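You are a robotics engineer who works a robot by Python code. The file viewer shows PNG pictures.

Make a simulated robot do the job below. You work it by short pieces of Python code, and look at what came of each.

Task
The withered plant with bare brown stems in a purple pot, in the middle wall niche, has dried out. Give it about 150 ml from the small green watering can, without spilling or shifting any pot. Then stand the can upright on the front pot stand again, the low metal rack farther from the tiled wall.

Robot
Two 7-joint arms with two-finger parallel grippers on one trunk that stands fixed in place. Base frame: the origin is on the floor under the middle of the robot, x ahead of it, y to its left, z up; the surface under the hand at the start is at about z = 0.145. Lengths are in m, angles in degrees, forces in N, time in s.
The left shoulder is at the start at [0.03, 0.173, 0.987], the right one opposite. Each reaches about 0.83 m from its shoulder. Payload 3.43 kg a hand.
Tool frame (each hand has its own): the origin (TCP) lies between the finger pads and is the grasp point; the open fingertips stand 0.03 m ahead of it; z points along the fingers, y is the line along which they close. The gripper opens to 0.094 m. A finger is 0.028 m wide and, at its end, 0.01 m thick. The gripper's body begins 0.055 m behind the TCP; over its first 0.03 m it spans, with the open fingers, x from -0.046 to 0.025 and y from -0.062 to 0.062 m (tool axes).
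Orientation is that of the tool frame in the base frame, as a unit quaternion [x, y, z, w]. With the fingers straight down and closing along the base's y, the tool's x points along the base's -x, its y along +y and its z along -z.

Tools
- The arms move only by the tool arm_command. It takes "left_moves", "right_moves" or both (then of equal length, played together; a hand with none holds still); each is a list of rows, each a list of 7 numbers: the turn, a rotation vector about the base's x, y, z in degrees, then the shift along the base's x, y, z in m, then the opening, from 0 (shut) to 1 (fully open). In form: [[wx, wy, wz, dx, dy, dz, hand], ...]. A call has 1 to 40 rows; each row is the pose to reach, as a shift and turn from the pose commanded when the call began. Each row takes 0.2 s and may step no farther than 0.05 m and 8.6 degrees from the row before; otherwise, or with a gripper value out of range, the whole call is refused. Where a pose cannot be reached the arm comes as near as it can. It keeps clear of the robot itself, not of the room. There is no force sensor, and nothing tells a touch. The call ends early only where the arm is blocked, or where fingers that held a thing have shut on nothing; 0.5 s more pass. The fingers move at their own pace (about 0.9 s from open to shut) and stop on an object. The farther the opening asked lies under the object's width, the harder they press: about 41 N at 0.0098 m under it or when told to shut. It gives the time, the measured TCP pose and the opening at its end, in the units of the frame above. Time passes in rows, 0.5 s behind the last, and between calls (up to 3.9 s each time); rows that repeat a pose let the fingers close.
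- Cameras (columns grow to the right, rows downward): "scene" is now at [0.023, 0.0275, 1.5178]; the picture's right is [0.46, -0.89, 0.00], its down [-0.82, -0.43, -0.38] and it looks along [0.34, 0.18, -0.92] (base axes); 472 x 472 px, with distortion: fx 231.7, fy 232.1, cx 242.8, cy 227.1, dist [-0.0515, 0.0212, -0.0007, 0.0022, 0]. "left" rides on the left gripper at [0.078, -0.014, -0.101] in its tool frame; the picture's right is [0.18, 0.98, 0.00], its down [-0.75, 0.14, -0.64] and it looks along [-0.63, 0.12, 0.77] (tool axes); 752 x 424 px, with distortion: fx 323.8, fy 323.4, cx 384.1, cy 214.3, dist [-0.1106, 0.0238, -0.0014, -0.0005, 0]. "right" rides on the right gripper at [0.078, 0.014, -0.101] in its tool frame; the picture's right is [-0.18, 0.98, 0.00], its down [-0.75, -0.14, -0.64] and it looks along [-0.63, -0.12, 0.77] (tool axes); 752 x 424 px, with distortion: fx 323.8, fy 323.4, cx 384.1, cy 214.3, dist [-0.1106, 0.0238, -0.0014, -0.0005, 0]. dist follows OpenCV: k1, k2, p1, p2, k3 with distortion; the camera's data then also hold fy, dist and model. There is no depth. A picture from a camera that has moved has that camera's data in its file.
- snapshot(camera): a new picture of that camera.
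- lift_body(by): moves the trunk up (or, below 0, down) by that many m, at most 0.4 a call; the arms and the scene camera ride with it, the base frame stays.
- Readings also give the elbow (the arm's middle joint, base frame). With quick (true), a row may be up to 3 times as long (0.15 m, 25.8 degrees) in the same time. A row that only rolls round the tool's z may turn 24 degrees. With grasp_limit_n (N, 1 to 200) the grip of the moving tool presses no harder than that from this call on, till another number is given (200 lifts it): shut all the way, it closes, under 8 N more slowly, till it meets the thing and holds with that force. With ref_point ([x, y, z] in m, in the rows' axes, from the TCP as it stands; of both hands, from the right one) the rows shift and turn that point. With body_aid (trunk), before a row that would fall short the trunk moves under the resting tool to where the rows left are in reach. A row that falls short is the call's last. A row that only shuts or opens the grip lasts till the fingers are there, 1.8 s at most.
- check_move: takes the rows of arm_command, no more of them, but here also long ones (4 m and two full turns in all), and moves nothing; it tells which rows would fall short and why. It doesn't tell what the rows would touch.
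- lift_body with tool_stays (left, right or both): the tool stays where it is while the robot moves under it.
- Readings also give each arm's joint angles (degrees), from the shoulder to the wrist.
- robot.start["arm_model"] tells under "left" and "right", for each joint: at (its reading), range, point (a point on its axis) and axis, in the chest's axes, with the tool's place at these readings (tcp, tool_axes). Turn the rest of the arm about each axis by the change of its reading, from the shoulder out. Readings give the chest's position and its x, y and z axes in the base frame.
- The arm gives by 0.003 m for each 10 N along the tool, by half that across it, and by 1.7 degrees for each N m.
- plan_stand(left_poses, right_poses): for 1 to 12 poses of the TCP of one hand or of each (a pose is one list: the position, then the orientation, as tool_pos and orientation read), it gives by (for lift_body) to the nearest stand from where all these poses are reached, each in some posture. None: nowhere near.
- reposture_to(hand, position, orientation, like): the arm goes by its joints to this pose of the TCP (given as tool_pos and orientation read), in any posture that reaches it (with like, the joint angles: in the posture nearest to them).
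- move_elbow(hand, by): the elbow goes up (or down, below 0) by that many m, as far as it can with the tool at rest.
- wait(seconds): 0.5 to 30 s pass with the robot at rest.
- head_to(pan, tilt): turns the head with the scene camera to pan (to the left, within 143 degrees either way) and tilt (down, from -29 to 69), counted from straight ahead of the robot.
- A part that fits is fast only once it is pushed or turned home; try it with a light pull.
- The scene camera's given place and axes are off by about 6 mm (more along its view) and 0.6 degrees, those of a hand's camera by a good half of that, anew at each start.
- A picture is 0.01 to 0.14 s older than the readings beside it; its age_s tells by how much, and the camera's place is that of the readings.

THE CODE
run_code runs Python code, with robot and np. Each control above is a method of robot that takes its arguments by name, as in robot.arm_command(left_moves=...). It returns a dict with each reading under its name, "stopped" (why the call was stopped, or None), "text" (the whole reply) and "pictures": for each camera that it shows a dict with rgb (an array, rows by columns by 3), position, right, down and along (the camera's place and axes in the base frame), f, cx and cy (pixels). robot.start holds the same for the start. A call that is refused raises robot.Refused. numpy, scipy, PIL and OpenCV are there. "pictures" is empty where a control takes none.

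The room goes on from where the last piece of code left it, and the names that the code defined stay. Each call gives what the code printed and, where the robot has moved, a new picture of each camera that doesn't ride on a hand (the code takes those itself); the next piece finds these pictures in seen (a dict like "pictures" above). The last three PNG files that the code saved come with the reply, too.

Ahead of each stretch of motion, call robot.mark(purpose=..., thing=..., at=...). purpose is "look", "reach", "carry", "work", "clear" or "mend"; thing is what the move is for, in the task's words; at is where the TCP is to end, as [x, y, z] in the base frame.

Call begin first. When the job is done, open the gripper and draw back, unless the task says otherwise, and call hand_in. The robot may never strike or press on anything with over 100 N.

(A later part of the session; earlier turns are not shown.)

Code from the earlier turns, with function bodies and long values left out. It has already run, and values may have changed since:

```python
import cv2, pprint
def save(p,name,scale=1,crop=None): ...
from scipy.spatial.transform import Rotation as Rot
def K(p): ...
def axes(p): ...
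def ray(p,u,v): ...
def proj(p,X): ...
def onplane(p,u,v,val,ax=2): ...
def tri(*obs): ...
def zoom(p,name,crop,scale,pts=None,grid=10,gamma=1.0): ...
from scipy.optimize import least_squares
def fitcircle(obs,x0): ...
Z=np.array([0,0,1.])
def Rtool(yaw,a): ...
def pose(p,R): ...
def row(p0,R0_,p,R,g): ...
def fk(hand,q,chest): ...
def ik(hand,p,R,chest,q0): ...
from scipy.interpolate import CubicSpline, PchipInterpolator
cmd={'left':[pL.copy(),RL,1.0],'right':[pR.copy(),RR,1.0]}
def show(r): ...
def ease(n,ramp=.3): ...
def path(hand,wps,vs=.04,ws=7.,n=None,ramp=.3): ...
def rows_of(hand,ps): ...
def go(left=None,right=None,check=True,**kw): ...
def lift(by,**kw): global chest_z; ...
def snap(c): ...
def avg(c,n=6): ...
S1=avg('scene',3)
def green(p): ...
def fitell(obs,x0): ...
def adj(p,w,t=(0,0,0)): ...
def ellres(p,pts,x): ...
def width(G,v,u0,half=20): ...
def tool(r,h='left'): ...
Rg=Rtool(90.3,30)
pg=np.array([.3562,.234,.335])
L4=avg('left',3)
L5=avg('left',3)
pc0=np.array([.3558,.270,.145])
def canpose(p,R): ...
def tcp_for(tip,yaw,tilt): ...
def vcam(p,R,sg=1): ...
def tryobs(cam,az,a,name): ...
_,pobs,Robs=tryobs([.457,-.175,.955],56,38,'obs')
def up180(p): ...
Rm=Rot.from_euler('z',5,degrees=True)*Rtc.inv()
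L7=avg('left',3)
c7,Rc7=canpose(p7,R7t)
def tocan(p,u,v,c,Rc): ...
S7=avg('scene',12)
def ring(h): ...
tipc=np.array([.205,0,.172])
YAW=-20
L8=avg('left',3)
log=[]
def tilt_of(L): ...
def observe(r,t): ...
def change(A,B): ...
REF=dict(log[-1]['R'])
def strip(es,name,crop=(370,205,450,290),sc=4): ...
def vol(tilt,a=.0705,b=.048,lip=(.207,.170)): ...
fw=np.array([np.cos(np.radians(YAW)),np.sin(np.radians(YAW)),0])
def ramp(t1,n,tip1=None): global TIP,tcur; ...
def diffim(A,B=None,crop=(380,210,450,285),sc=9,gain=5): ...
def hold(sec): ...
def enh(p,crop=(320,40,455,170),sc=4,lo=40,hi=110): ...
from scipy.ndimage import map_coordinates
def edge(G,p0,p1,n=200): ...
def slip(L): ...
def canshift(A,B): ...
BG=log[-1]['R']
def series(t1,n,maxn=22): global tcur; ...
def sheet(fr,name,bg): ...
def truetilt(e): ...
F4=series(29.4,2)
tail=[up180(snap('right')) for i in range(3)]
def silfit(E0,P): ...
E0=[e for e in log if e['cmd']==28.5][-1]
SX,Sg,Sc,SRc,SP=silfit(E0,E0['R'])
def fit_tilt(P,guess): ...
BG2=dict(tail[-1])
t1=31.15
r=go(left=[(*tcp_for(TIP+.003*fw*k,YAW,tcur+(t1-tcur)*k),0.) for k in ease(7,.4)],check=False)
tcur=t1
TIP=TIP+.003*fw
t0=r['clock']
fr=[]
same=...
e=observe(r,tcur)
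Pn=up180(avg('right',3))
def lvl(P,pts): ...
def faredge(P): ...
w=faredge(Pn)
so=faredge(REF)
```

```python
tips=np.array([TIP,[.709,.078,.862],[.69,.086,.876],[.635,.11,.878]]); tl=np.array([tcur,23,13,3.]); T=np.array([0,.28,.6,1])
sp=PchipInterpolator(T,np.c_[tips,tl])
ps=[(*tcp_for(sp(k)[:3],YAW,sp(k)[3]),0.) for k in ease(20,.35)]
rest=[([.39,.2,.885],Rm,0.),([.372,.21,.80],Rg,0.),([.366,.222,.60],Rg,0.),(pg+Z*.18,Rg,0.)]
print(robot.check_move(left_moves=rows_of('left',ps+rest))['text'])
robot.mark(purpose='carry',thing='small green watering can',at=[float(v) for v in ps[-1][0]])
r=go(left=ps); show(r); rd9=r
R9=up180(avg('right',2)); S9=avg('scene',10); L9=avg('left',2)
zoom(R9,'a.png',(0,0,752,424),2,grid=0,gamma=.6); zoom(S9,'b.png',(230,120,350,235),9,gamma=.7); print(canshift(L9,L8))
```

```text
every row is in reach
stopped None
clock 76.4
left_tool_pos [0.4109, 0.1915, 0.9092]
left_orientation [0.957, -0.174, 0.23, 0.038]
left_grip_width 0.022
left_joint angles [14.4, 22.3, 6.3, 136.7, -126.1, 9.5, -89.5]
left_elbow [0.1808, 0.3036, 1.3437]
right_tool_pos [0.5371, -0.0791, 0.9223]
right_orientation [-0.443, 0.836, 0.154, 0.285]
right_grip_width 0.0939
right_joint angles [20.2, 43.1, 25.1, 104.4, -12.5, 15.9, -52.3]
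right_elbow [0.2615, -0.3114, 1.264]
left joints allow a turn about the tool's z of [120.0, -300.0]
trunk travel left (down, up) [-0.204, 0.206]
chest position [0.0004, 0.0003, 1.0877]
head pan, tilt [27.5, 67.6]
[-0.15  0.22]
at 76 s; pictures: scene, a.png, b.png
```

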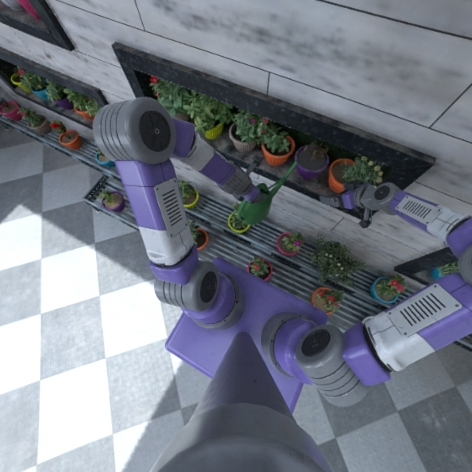

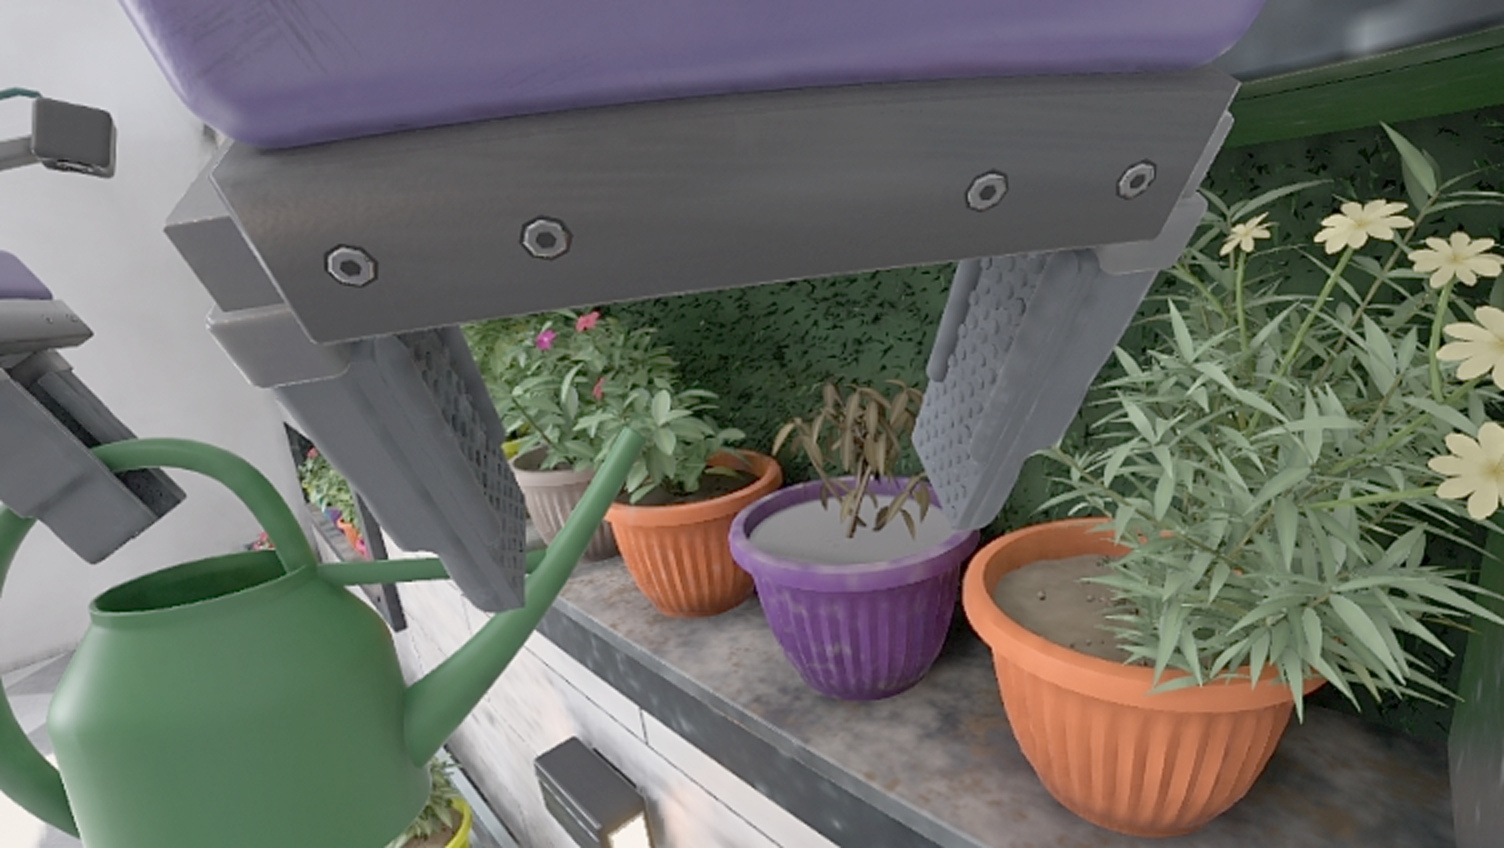

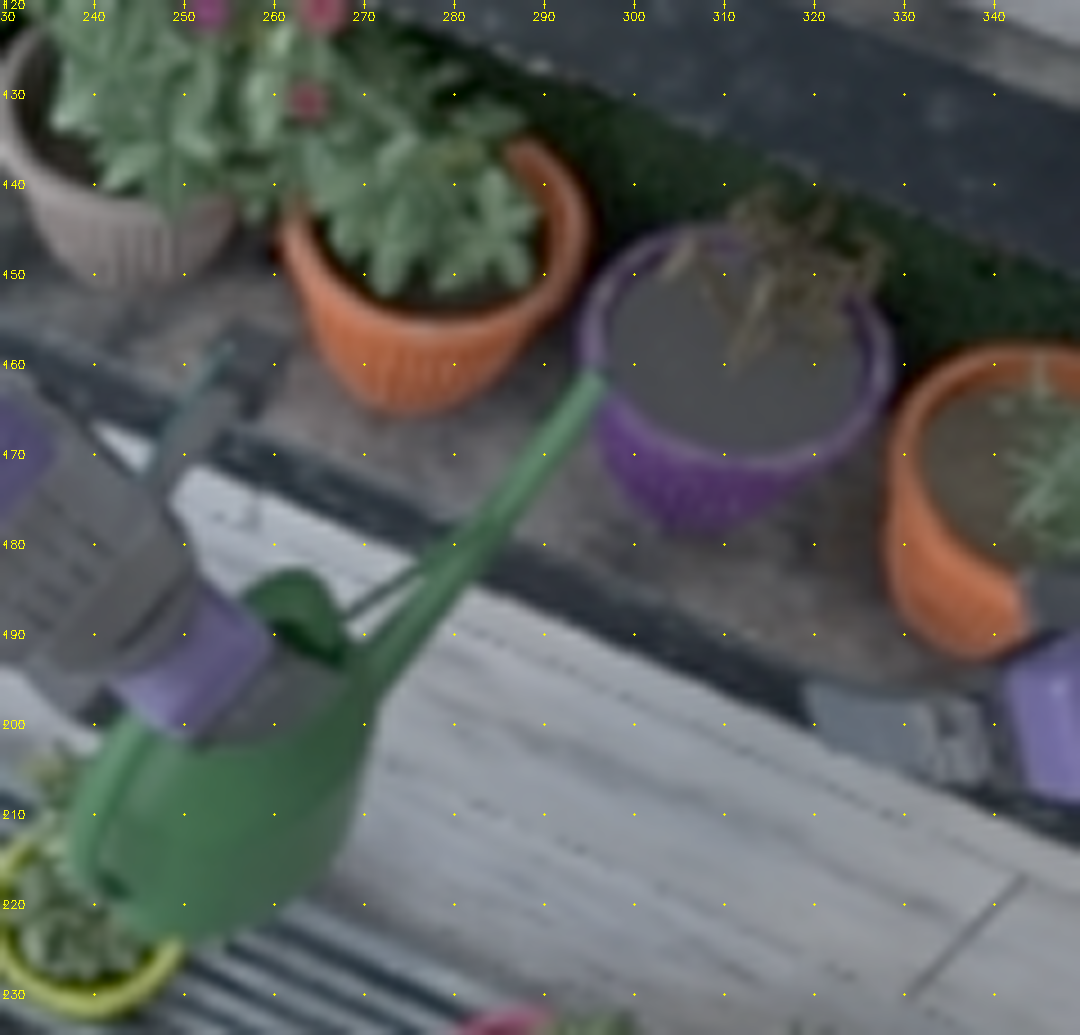

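```python
c9,Rc9=canpose(*tool(rd9))
def prof(P,c,Rc,off,ang):
    hs=np.arange(.02,.11,.0005); X=c+Rc.apply(np.c_[0*hs+.0705*np.cos(ang),0*hs+.048*np.sin(ang),hs]); uv=proj(P,X)+off
    a=P['rgb'].astype(float); g=map_coordinates((a[...,0]+a[...,2])/2,[uv[:,1],uv[:,0]],order=3); return hs,g
# register the two pictures on the can's body
A=green(S7).astype(np.float32);B=green(S9).astype(np.float32)
pred=proj(S9,c9+Rc9.apply([.03,0,.12]))[0]-proj(S7,c7+Rc7.apply([.03,0,.12]))[0]
W=np.array([[1,0,pred[0]],[0,1,pred[1]]],np.float32); m=np.zeros(A.shape,np.uint8); m[180:215,252:280]=1
_,W=cv2.findTransformECC(A,B,W,cv2.MOTION_TRANSLATION,(3,100,1e-6),m,1); print(pred,W[:,2])
o7=np.array([-.7,-2.5]); o9=o7+W[:,2]-pred
for ang in (10,20,30,40):
    out=[]
    for P,c,Rc,o in((S7,c7,Rc7,o7),(S9,c9,Rc9,o9)):
        hs,g=prof(P,c,Rc,o,np.radians(ang)); base=np.median(g[(hs>.03)&(hs<.045)]); i=np.argmax((g<(base+3)/2)&(hs>.04)); out.append(hs[i])
    print(ang,np.round(out,4),'ml',round((out[0]-out[1])*.01063e6))
f=lambda P,d:cv2.resize((255*(cv2.getRectSubPix(P['rgb'],(30,30),(262+float(d[0]),194+float(d[1])))/255.)**.6).astype(np.uint8),None,fx=22,fy=22,interpolation=cv2.INTER_CUBIC)
save(np.hstack([f(S7,(0,0)),f(S9,W[:,2])]),'a.png')
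```

```text
[-1.65755921  1.66975762] [-1.7781929  2.0267377]
10 [0.066  0.0595] ml 69
20 [0.0675 0.0595] ml 85
30 [0.065 0.062] ml 32
40 [0.0825 0.0795] ml 32
at 76 s; pictures: a.png
```

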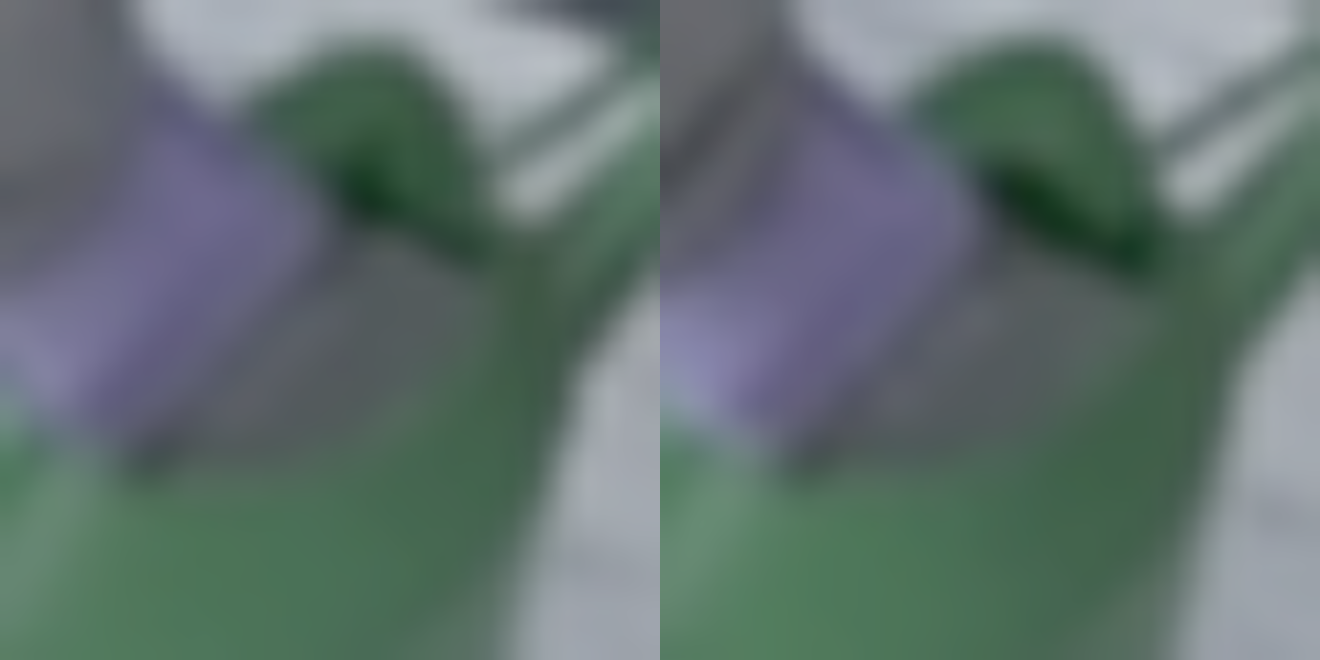

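```python
def edge2(P,u,v0,v1):
    a=P['rgb'].astype(float)[:,u-1:u+2].mean(1); g=(a[:,2]+a[:,0])/2-a[:,1]
    lin=(a[:,1]/255)**2.2; top=lin[v0:v0+2].mean(); bot=lin[v1-2:v1].mean(); return v1-.5-((lin[v0:v1]-top)/(bot-top)).sum()
def zlev(P,rad=.0615):
    pts=[(u,edge2(P,u,v0,v1)) for u,v0,v1 in ((391,250,261),(394,249,260),(397,248,259),(400,247,258),(403,246,257),(441,244,254),(443,244,254))]
    return [least_squares(lambda z:[np.hypot(*(onplane(P,u,v,z[0])[:2]-[.7428,.0634]))-rad],[.785]).x[0] for u,v in pts]
for i in list(range(12,60,3))+[69]:
    z=np.array(zlev(fr[i])); print(i,np.round((z-.785)*1000,1),round(np.mean(z[:5]-.785)*1000,2))
z=np.array(zlev(R9)); print('now',np.round((z-.785)*1000,1),round(np.mean(z[:5]-.785)*1000,2))
ims=[cv2.resize((255*(P['rgb'][240:285,405:450]/255.)**.6).astype(np.uint8),None,fx=9,fy=9,interpolation=cv2.INTER_CUBIC) for P in (REF,fr[4],fr[5],fr[7],fr[12],fr[19],fr[30],fr[60])]
save(np.vstack([np.hstack(ims[:4]),np.hstack(ims[4:])]),'a.png')
L9=avg('left',6)
save(np.hstack([enh(L7,sc=6,lo=55,hi=100),enh(L9,sc=6,lo=55,hi=100)]),'b.png')
```

```text
12 [ 4.2  4.6  5.8 26.6 55.7  7.2  9.1] 19.39
15 [ 4.7  4.6  4.9 63.5 15.   7.  10.1] 18.54
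18 [ 5.   5.1  4.8 34.9  6.   8.  11.1] 11.15
21 [ 5.3  5.2  5.1  5.2  5.1  8.2 11.7] 5.17
24 [ 5.4  5.5  5.4  5.6  5.7  8.3 11.8] 5.5
27 [ 5.9  6.   6.5  5.9  5.9  9.4 13.3] 6.02
30 [ 6.6  6.4  7.3  6.3  6.7  9.4 14.1] 6.65
33 [ 6.5  6.4  7.1  6.5  6.7 10.6 17.4] 6.63
36 [ 6.6  6.5  7.5  6.6  7.  11.4 18.4] 6.84
39 [ 6.8  6.8  7.3  6.9  7.3 12.9 22. ] 7.04
42 [ 6.9  7.   8.2  7.2  7.1 12.5 19.9] 7.28
45 [ 7.1  6.8  7.7  7.   7.3 13.7 23.2] 7.18
48 [ 7.4  7.3  9.   8.8  8.2 13.8 22.3] 8.14
51 [ 7.2  7.5  7.9  7.2  8.2 15.7 25.1] 7.58
54 [ 7.6  7.7  8.8  8.1  8.3 14.9 22.9] 8.09
57 [ 7.8  7.8  8.   8.   8.  11.2 16.1] 7.93
69 [ 7.6  7.9  7.9  8.1  8.2 11.  16.2] 7.95
now [ 7.8  8.   8.1  8.1  8.3 10.9 15.4] 8.05
at 76 s; pictures: a.png, b.png
```

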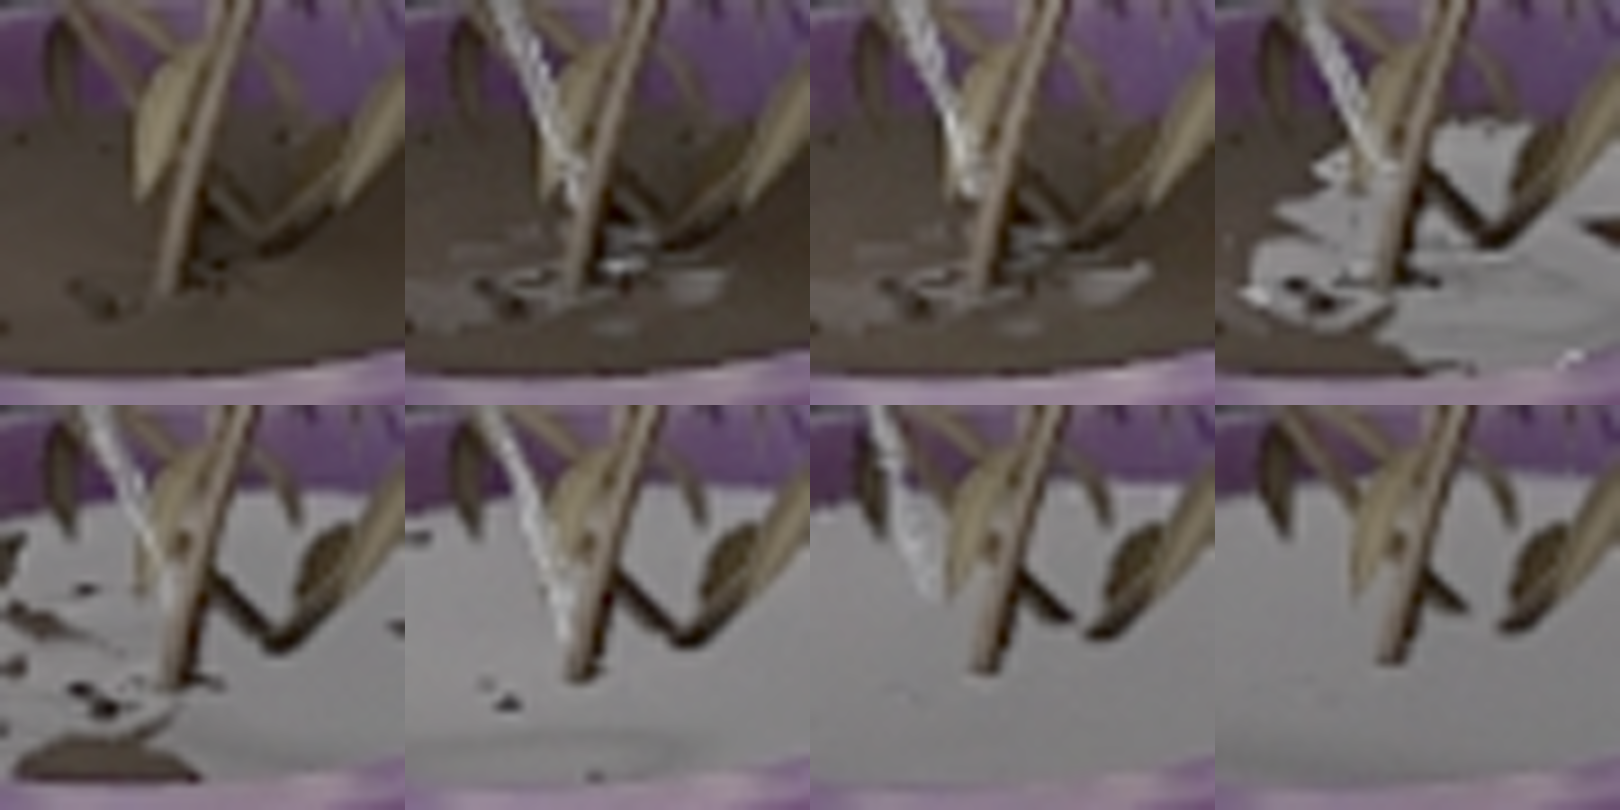

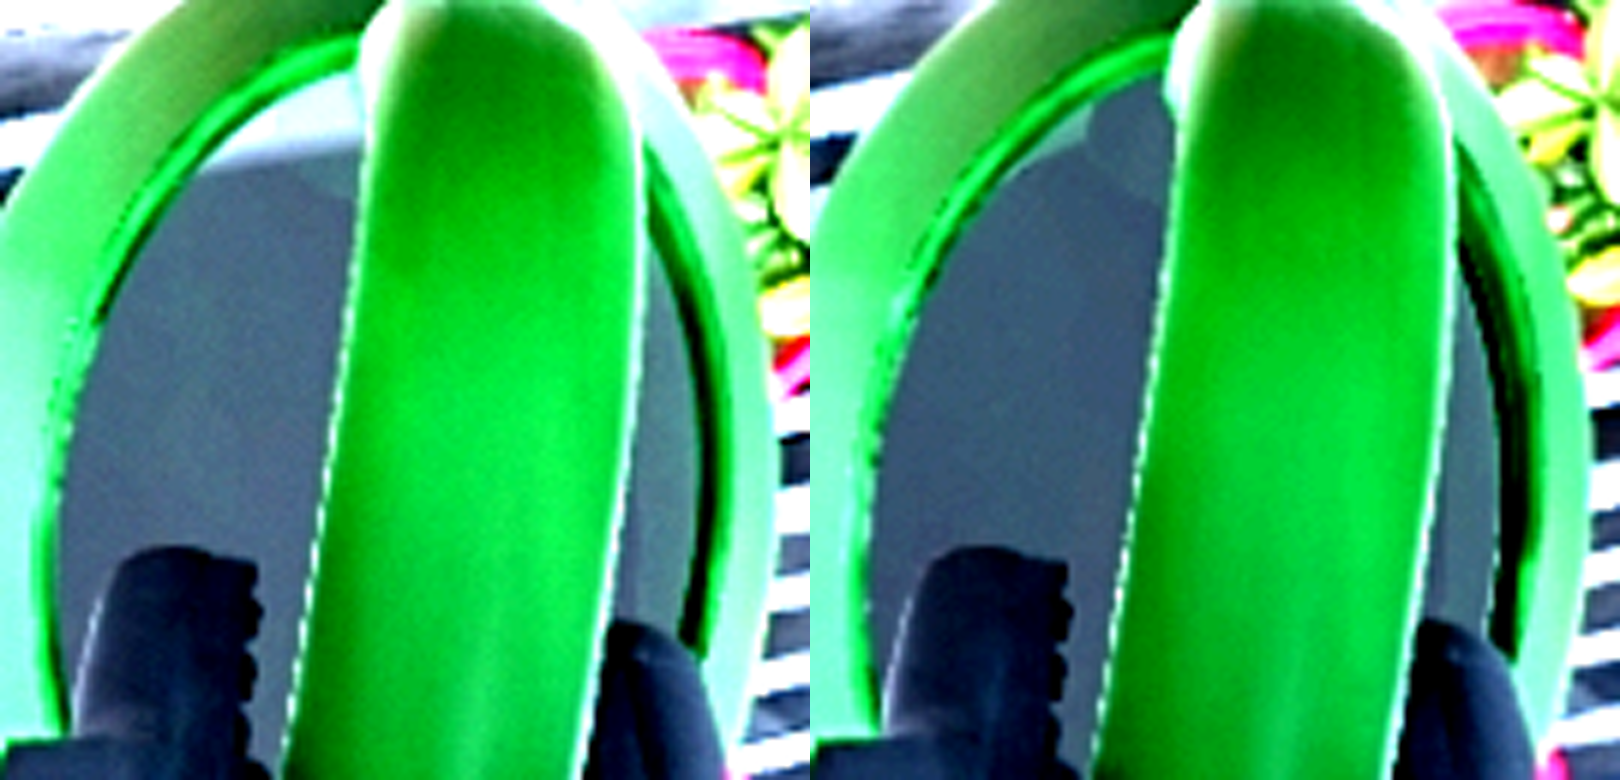

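```python
print(canshift(L9,L4))
Rpl=Rtool(90.3,30.4)
robot.mark(purpose='carry',thing='small green watering can',at=[.356,.234,.335])
ps=path('left',[([.388,.2,.885],Rm,0.),([.372,.21,.78],Rpl,0.)],vs=.025,ws=6.5,ramp=.3); print(len(ps))
r=go(left=ps); show(r)
r=lift(-.18); show(r); print(cmd['left'][0])
L10=avg('left',2); save(L10,'a.png',2); print(canshift(L10,L4))
```

```text
[-0.59  2.94]
22
stopped None
clock 81.2
left_tool_pos [0.369, 0.2099, 0.7806]
left_orientation [0.683, 0.682, 0.187, -0.186]
left_grip_width 0.022
left_joint angles [18.6, 60.2, 24.0, 120.5, -94.5, 71.1, -3.9]
left_elbow [0.3146, 0.2955, 1.1836]
right_tool_pos [0.5372, -0.0791, 0.9223]
right_orientation [-0.443, 0.836, 0.154, 0.285]
right_grip_width 0.0939
right_joint angles [20.2, 43.0, 25.1, 104.4, -12.4, 16.0, -52.3]
right_elbow [0.2615, -0.3114, 1.264]
left joints allow a turn about the tool's z of [160.0, -180.0]
trunk travel left (down, up) [-0.204, 0.206]
chest position [0.0004, 0.0002, 1.0871]
head pan, tilt [27.5, 67.6]
stopped None
clock 83.9
left_tool_pos [0.3698, 0.2099, 0.6005]
left_orientation [0.68, 0.685, 0.185, -0.187]
left_grip_width 0.022
left_joint angles [18.9, 60.4, 24.5, 120.3, -94.3, 71.5, -3.9]
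left_elbow [0.3145, 0.2958, 1.0032]
right_tool_pos [0.5379, -0.0787, 0.7432]
right_orientation [-0.443, 0.836, 0.154, 0.285]
right_grip_width 0.0939
right_joint angles [20.3, 43.1, 25.3, 104.4, -12.8, 16.0, -52.0]
right_elbow [0.2619, -0.3139, 1.0828]
trunk travel left (down, up) [-0.024, 0.386]
chest position [0.001, -0.0002, 0.909]
head pan, tilt [27.5, 67.6]
[0.372  0.21   0.6017]
[-0.58  2.45]
at 84 s; pictures: scene, a.png
```

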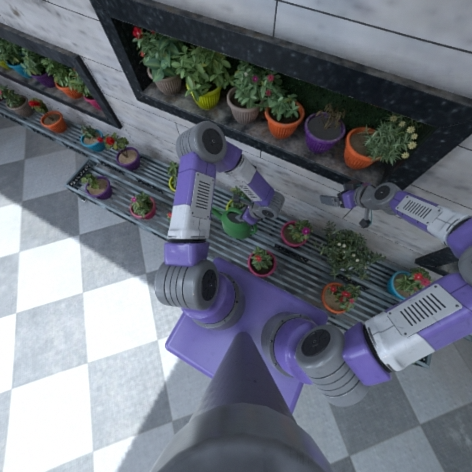

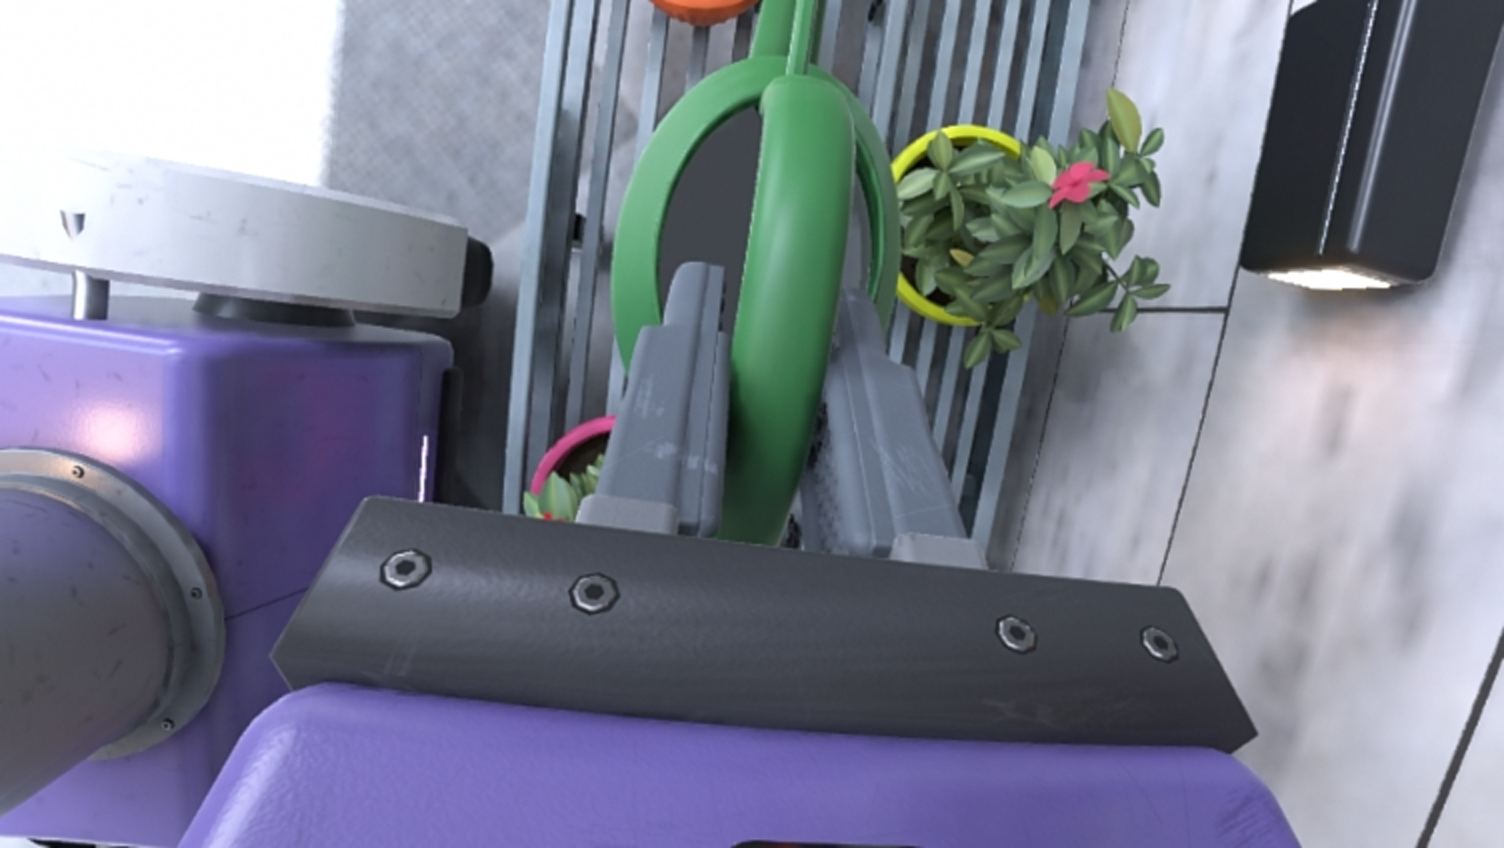

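```python
cmd['left'][0]=np.array([.371,.21,.600])
Rpl=Rtool(90.3,30.5)
robot.mark(purpose='carry',thing='small green watering can',at=[.356,.233,.336])
ps=path('left',[([.364,.223,.42],Rpl,0.),([.3565,.233,.348],Rpl,0.),([.3565,.233,.336],Rpl,0.)],vs=.026,ramp=.45); print(len(ps))
r=go(left=ps); show(r); rd11=r
L11=avg('left',4); save(L11,'a.png',2); print(canshift(L11,L4))
save(np.hstack([enh(L4,crop=(405,60,455,160),sc=8),enh(L5,crop=(405,60,455,160),sc=8),enh(L10,crop=(405,60,455,160),sc=8),enh(L11,crop=(405,60,455,160),sc=8)]),'b.png')
```

```text
16
stopped None
clock 87.5
left_tool_pos [0.3558, 0.2318, 0.3371]
left_orientation [0.68, 0.684, 0.185, -0.188]
left_grip_width 0.022
left_joint angles [24.5, 100.1, 9.1, 82.1, -114.4, 59.7, -2.0]
left_elbow [0.3142, 0.2614, 0.7813]
right_tool_pos [0.5378, -0.0788, 0.7427]
right_orientation [-0.443, 0.836, 0.154, 0.285]
right_grip_width 0.0939
right_joint angles [20.3, 43.2, 25.2, 104.3, -12.9, 15.9, -52.0]
right_elbow [0.2619, -0.3139, 1.0828]
left joints allow a turn about the tool's z of [170.0, -200.0]
trunk travel left (down, up) [-0.024, 0.386]
chest position [0.0009, -0.0002, 0.9094]
head pan, tilt [27.5, 67.6]
[-0.62  2.5 ]
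at 87 s; pictures: scene, a.png, b.png
```

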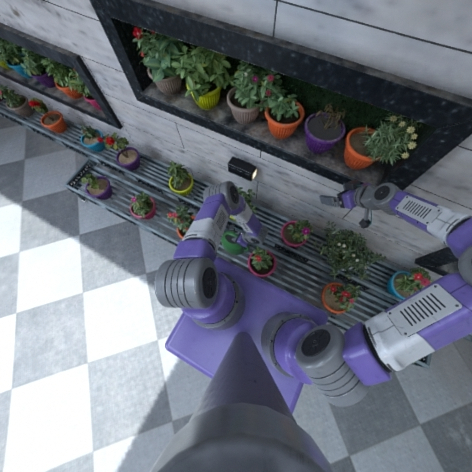

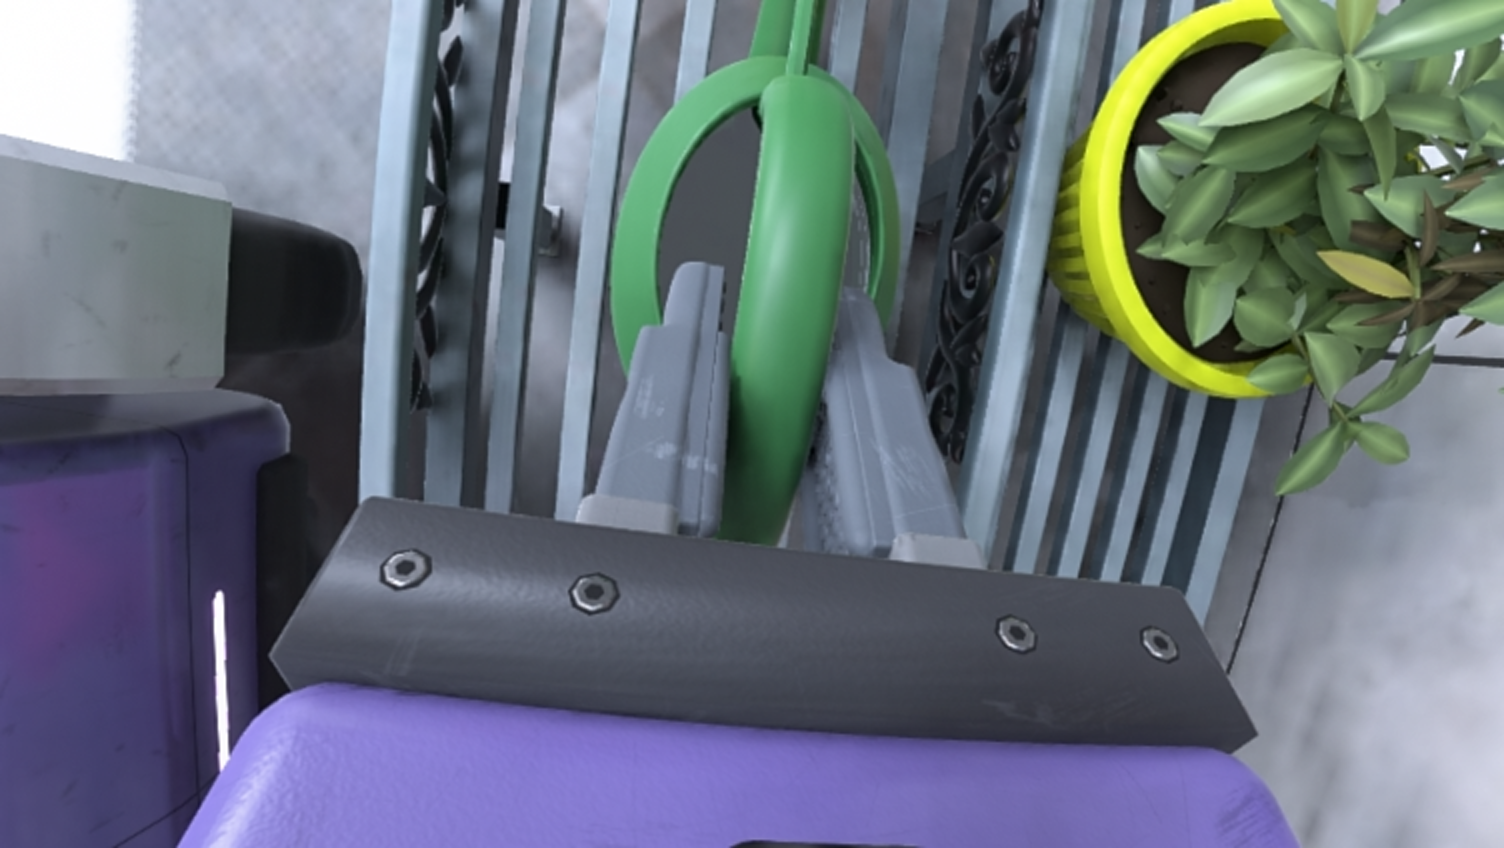

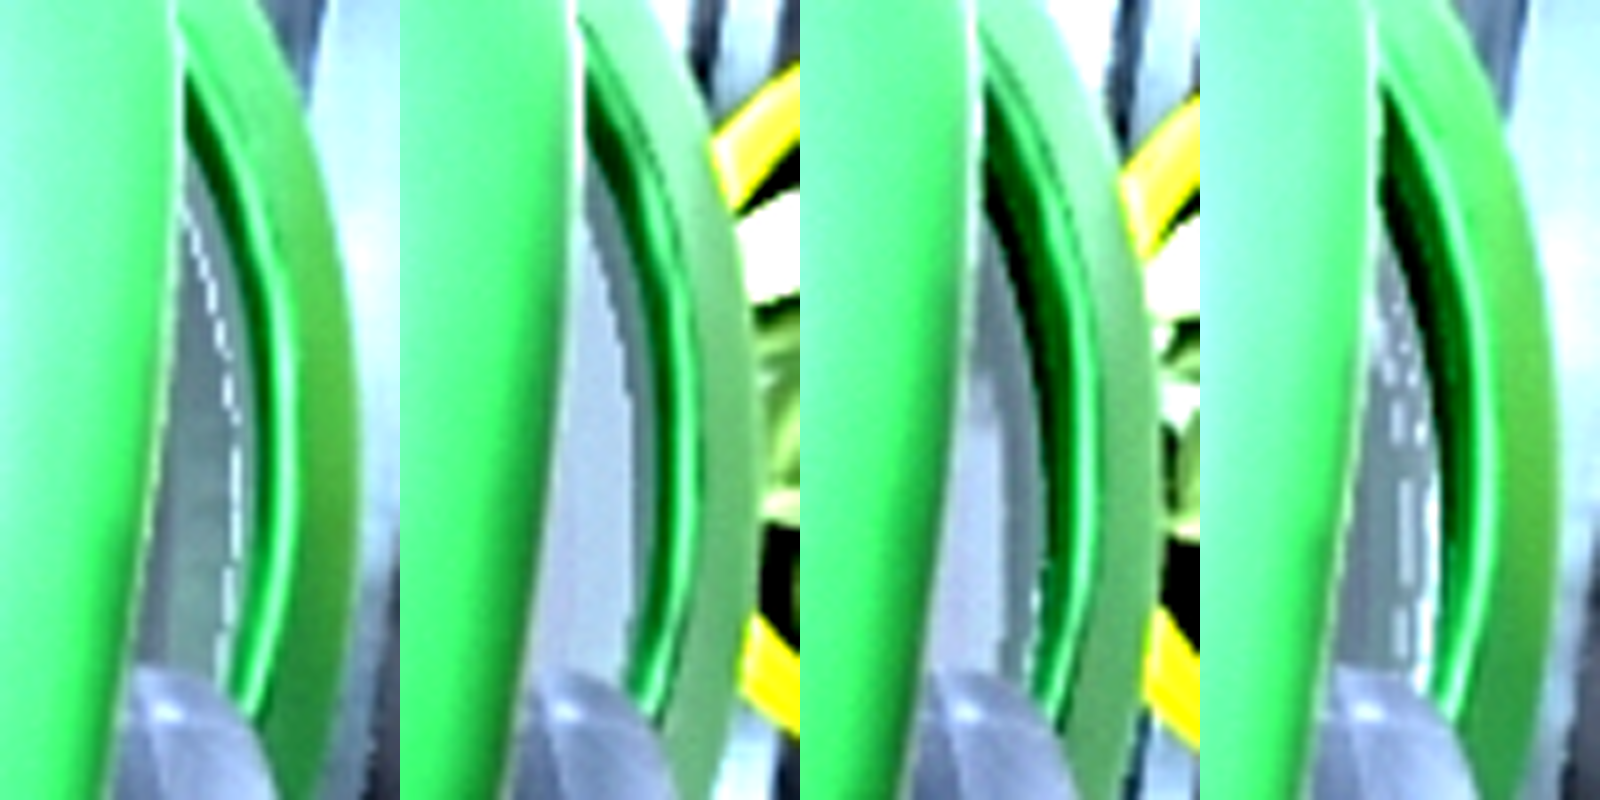

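```python
def peak(P,u0,u1,chan,rows=(118,134)):
    a=P['rgb'][rows[0]:rows[1],:,chan].astype(float).mean(0); uu=np.arange(u0,u1,.02); g=map_coordinates(a,[uu],order=3); return uu[np.argmax(g)]
def fall(P,u0,u1,rows=(118,134)):
    a=P['rgb'][rows[0]:rows[1],:,2].astype(float).mean(0); uu=np.arange(u0,u1,.02); g=map_coordinates(a,[uu],order=3); return uu[np.argmin(np.gradient(g))]
m=[(peak(L4,432,435,2),peak(L4,438,442,1)),(peak(L11,428,431.5,2),peak(L11,438,442,1)),(fall(L5,431.5,434.8),peak(L5,438,442,1)),(fall(L10,428,431.5),peak(L10,438,442,1))]
print(np.round(m,2))
for (u0,r0),(u1,r1) in (m[:2],m[2:]):
  for corr in (0,1):
    X0=onplane(L4,u0,126,.145+.060); X1=onplane(L4,u1+corr*(r0-r1),126,X0[0],0); print(round(X0[0]-pc0[0],4),'drop mm',round((X0[2]-X1[2])*1000,1),'ml',round((X0[2]-X1[2])*.01063e6))
```

```text
[[433.98 440.02]
 [430.32 440.06]
 [433.52 440.04]
 [429.88 440.06]]
0.0448 drop mm 13.7 ml 145
0.0448 drop mm 13.8 ml 147
0.0444 drop mm 13.7 ml 145
0.0444 drop mm 13.8 ml 146
at 87 s; pictures: none, as the robot has not moved
```

```python
pseat=cmd['left'][0]-Z*.002
robot.mark(purpose='clear',thing='small green watering can',at=[.36,.19,.58])
r=go(left=[(pseat,Rpl,0.),(pseat,Rpl,.7)],check=False); print(r['left_tool_pos'],r['left_grip_width'],r['stopped'])
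assert r['left_grip_width']>.05
pl=path('left',[([.357,.195,.44],Rpl,1.),([.365,.2,.6],Rpl,1.)],vs=.035)
pr_=path('right',[(cmd['right'][0]+[-.06,-.06,.06],Robs,1.)],n=len(pl))
robot.mark(purpose='clear',thing='small green watering can',at=[.365,.2,.6])
r=go(left=pl,right=pr_); show(r)
L12=avg('left',2); R12=up180(avg('right',2)); S12=avg('scene',3)
save(L12,'a.png',2); zoom(R12,'b.png',(0,0,752,424),2,grid=0,gamma=.7); save(np.hstack([S1['rgb'][40:330,120:430],S12['rgb'][40:330,120:430]]),'c.png',2.8)
```

```text
[0.3558, 0.2334, 0.3341] 0.0659 None
stopped None
clock 91.8
left_tool_pos [0.3652, 0.1999, 0.6]
left_orientation [0.682, 0.684, 0.182, -0.186]
left_grip_width 0.0938
left_joint angles [18.3, 61.2, 25.1, 120.7, -94.0, 72.1, -2.8]
left_elbow [0.3189, 0.2903, 1.0012]
right_tool_pos [0.4772, -0.1404, 0.8045]
right_orientation [-0.443, 0.836, 0.154, 0.285]
right_grip_width 0.0939
right_joint angles [38.0, 28.1, 38.0, 116.4, -7.4, 21.7, -59.4]
right_elbow [0.1806, -0.353, 1.1342]
left joints allow a turn about the tool's z of [170.0, -170.0]
right joints allow a turn about the tool's z of [290.0, -160.0]
trunk travel left (down, up) [-0.024, 0.386]
chest position [0.0007, -0.0004, 0.9091]
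head pan, tilt [27.5, 67.6]
at 92 s; pictures: scene, a.png, b.png, c.png
```

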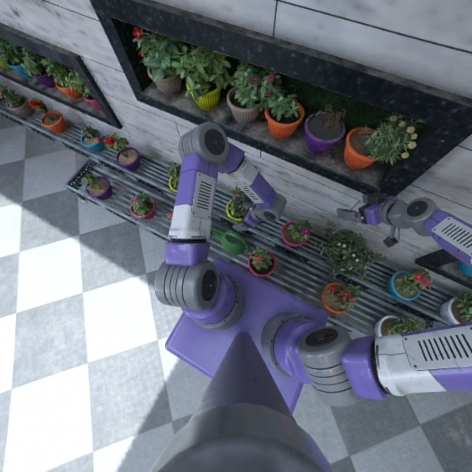

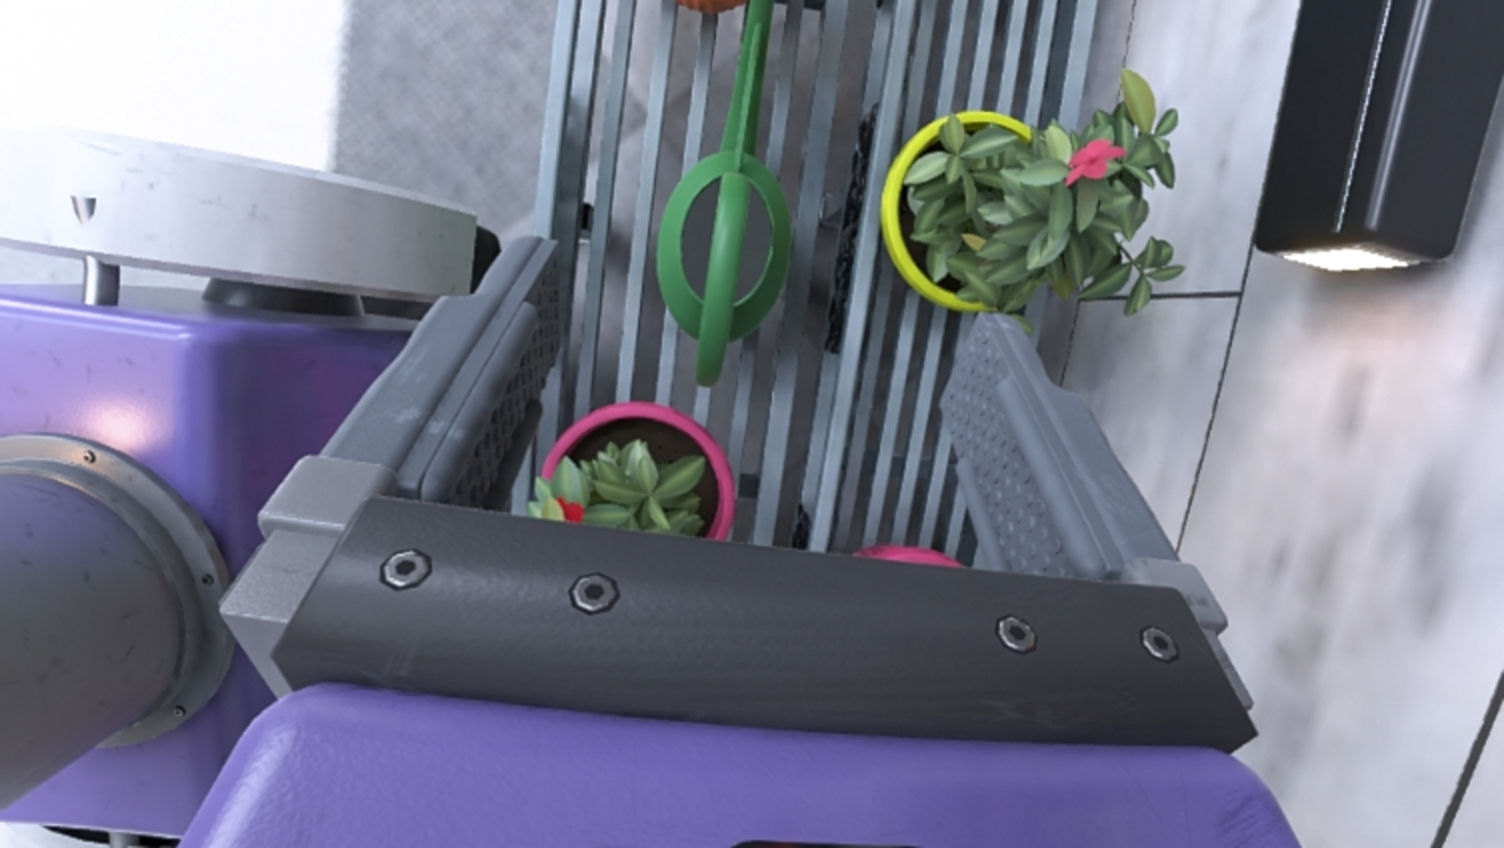

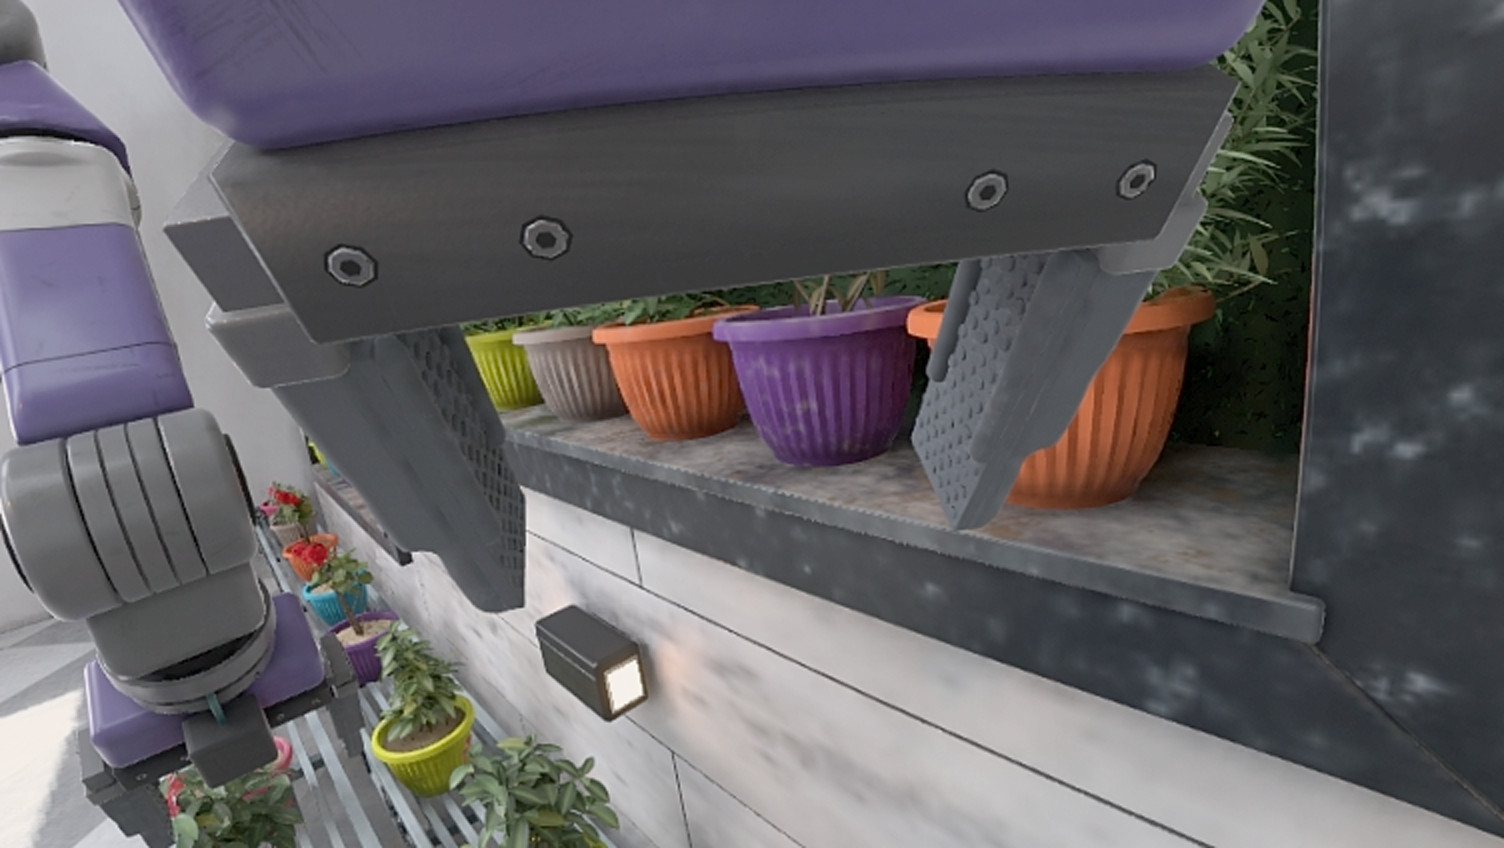

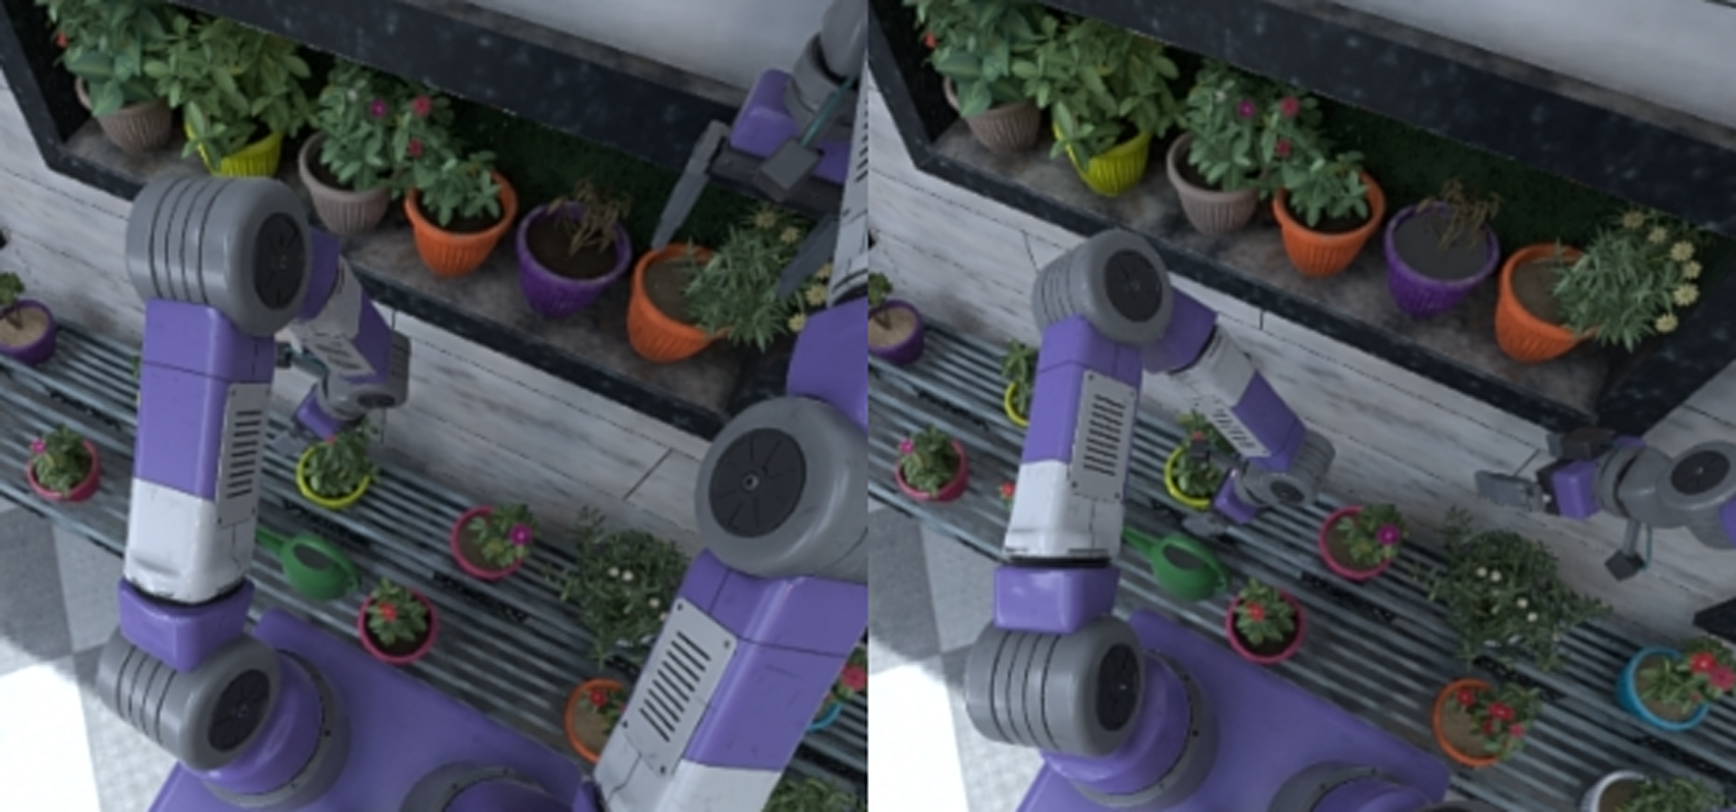

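Request:
hand_in()

```text
Handed in.
```

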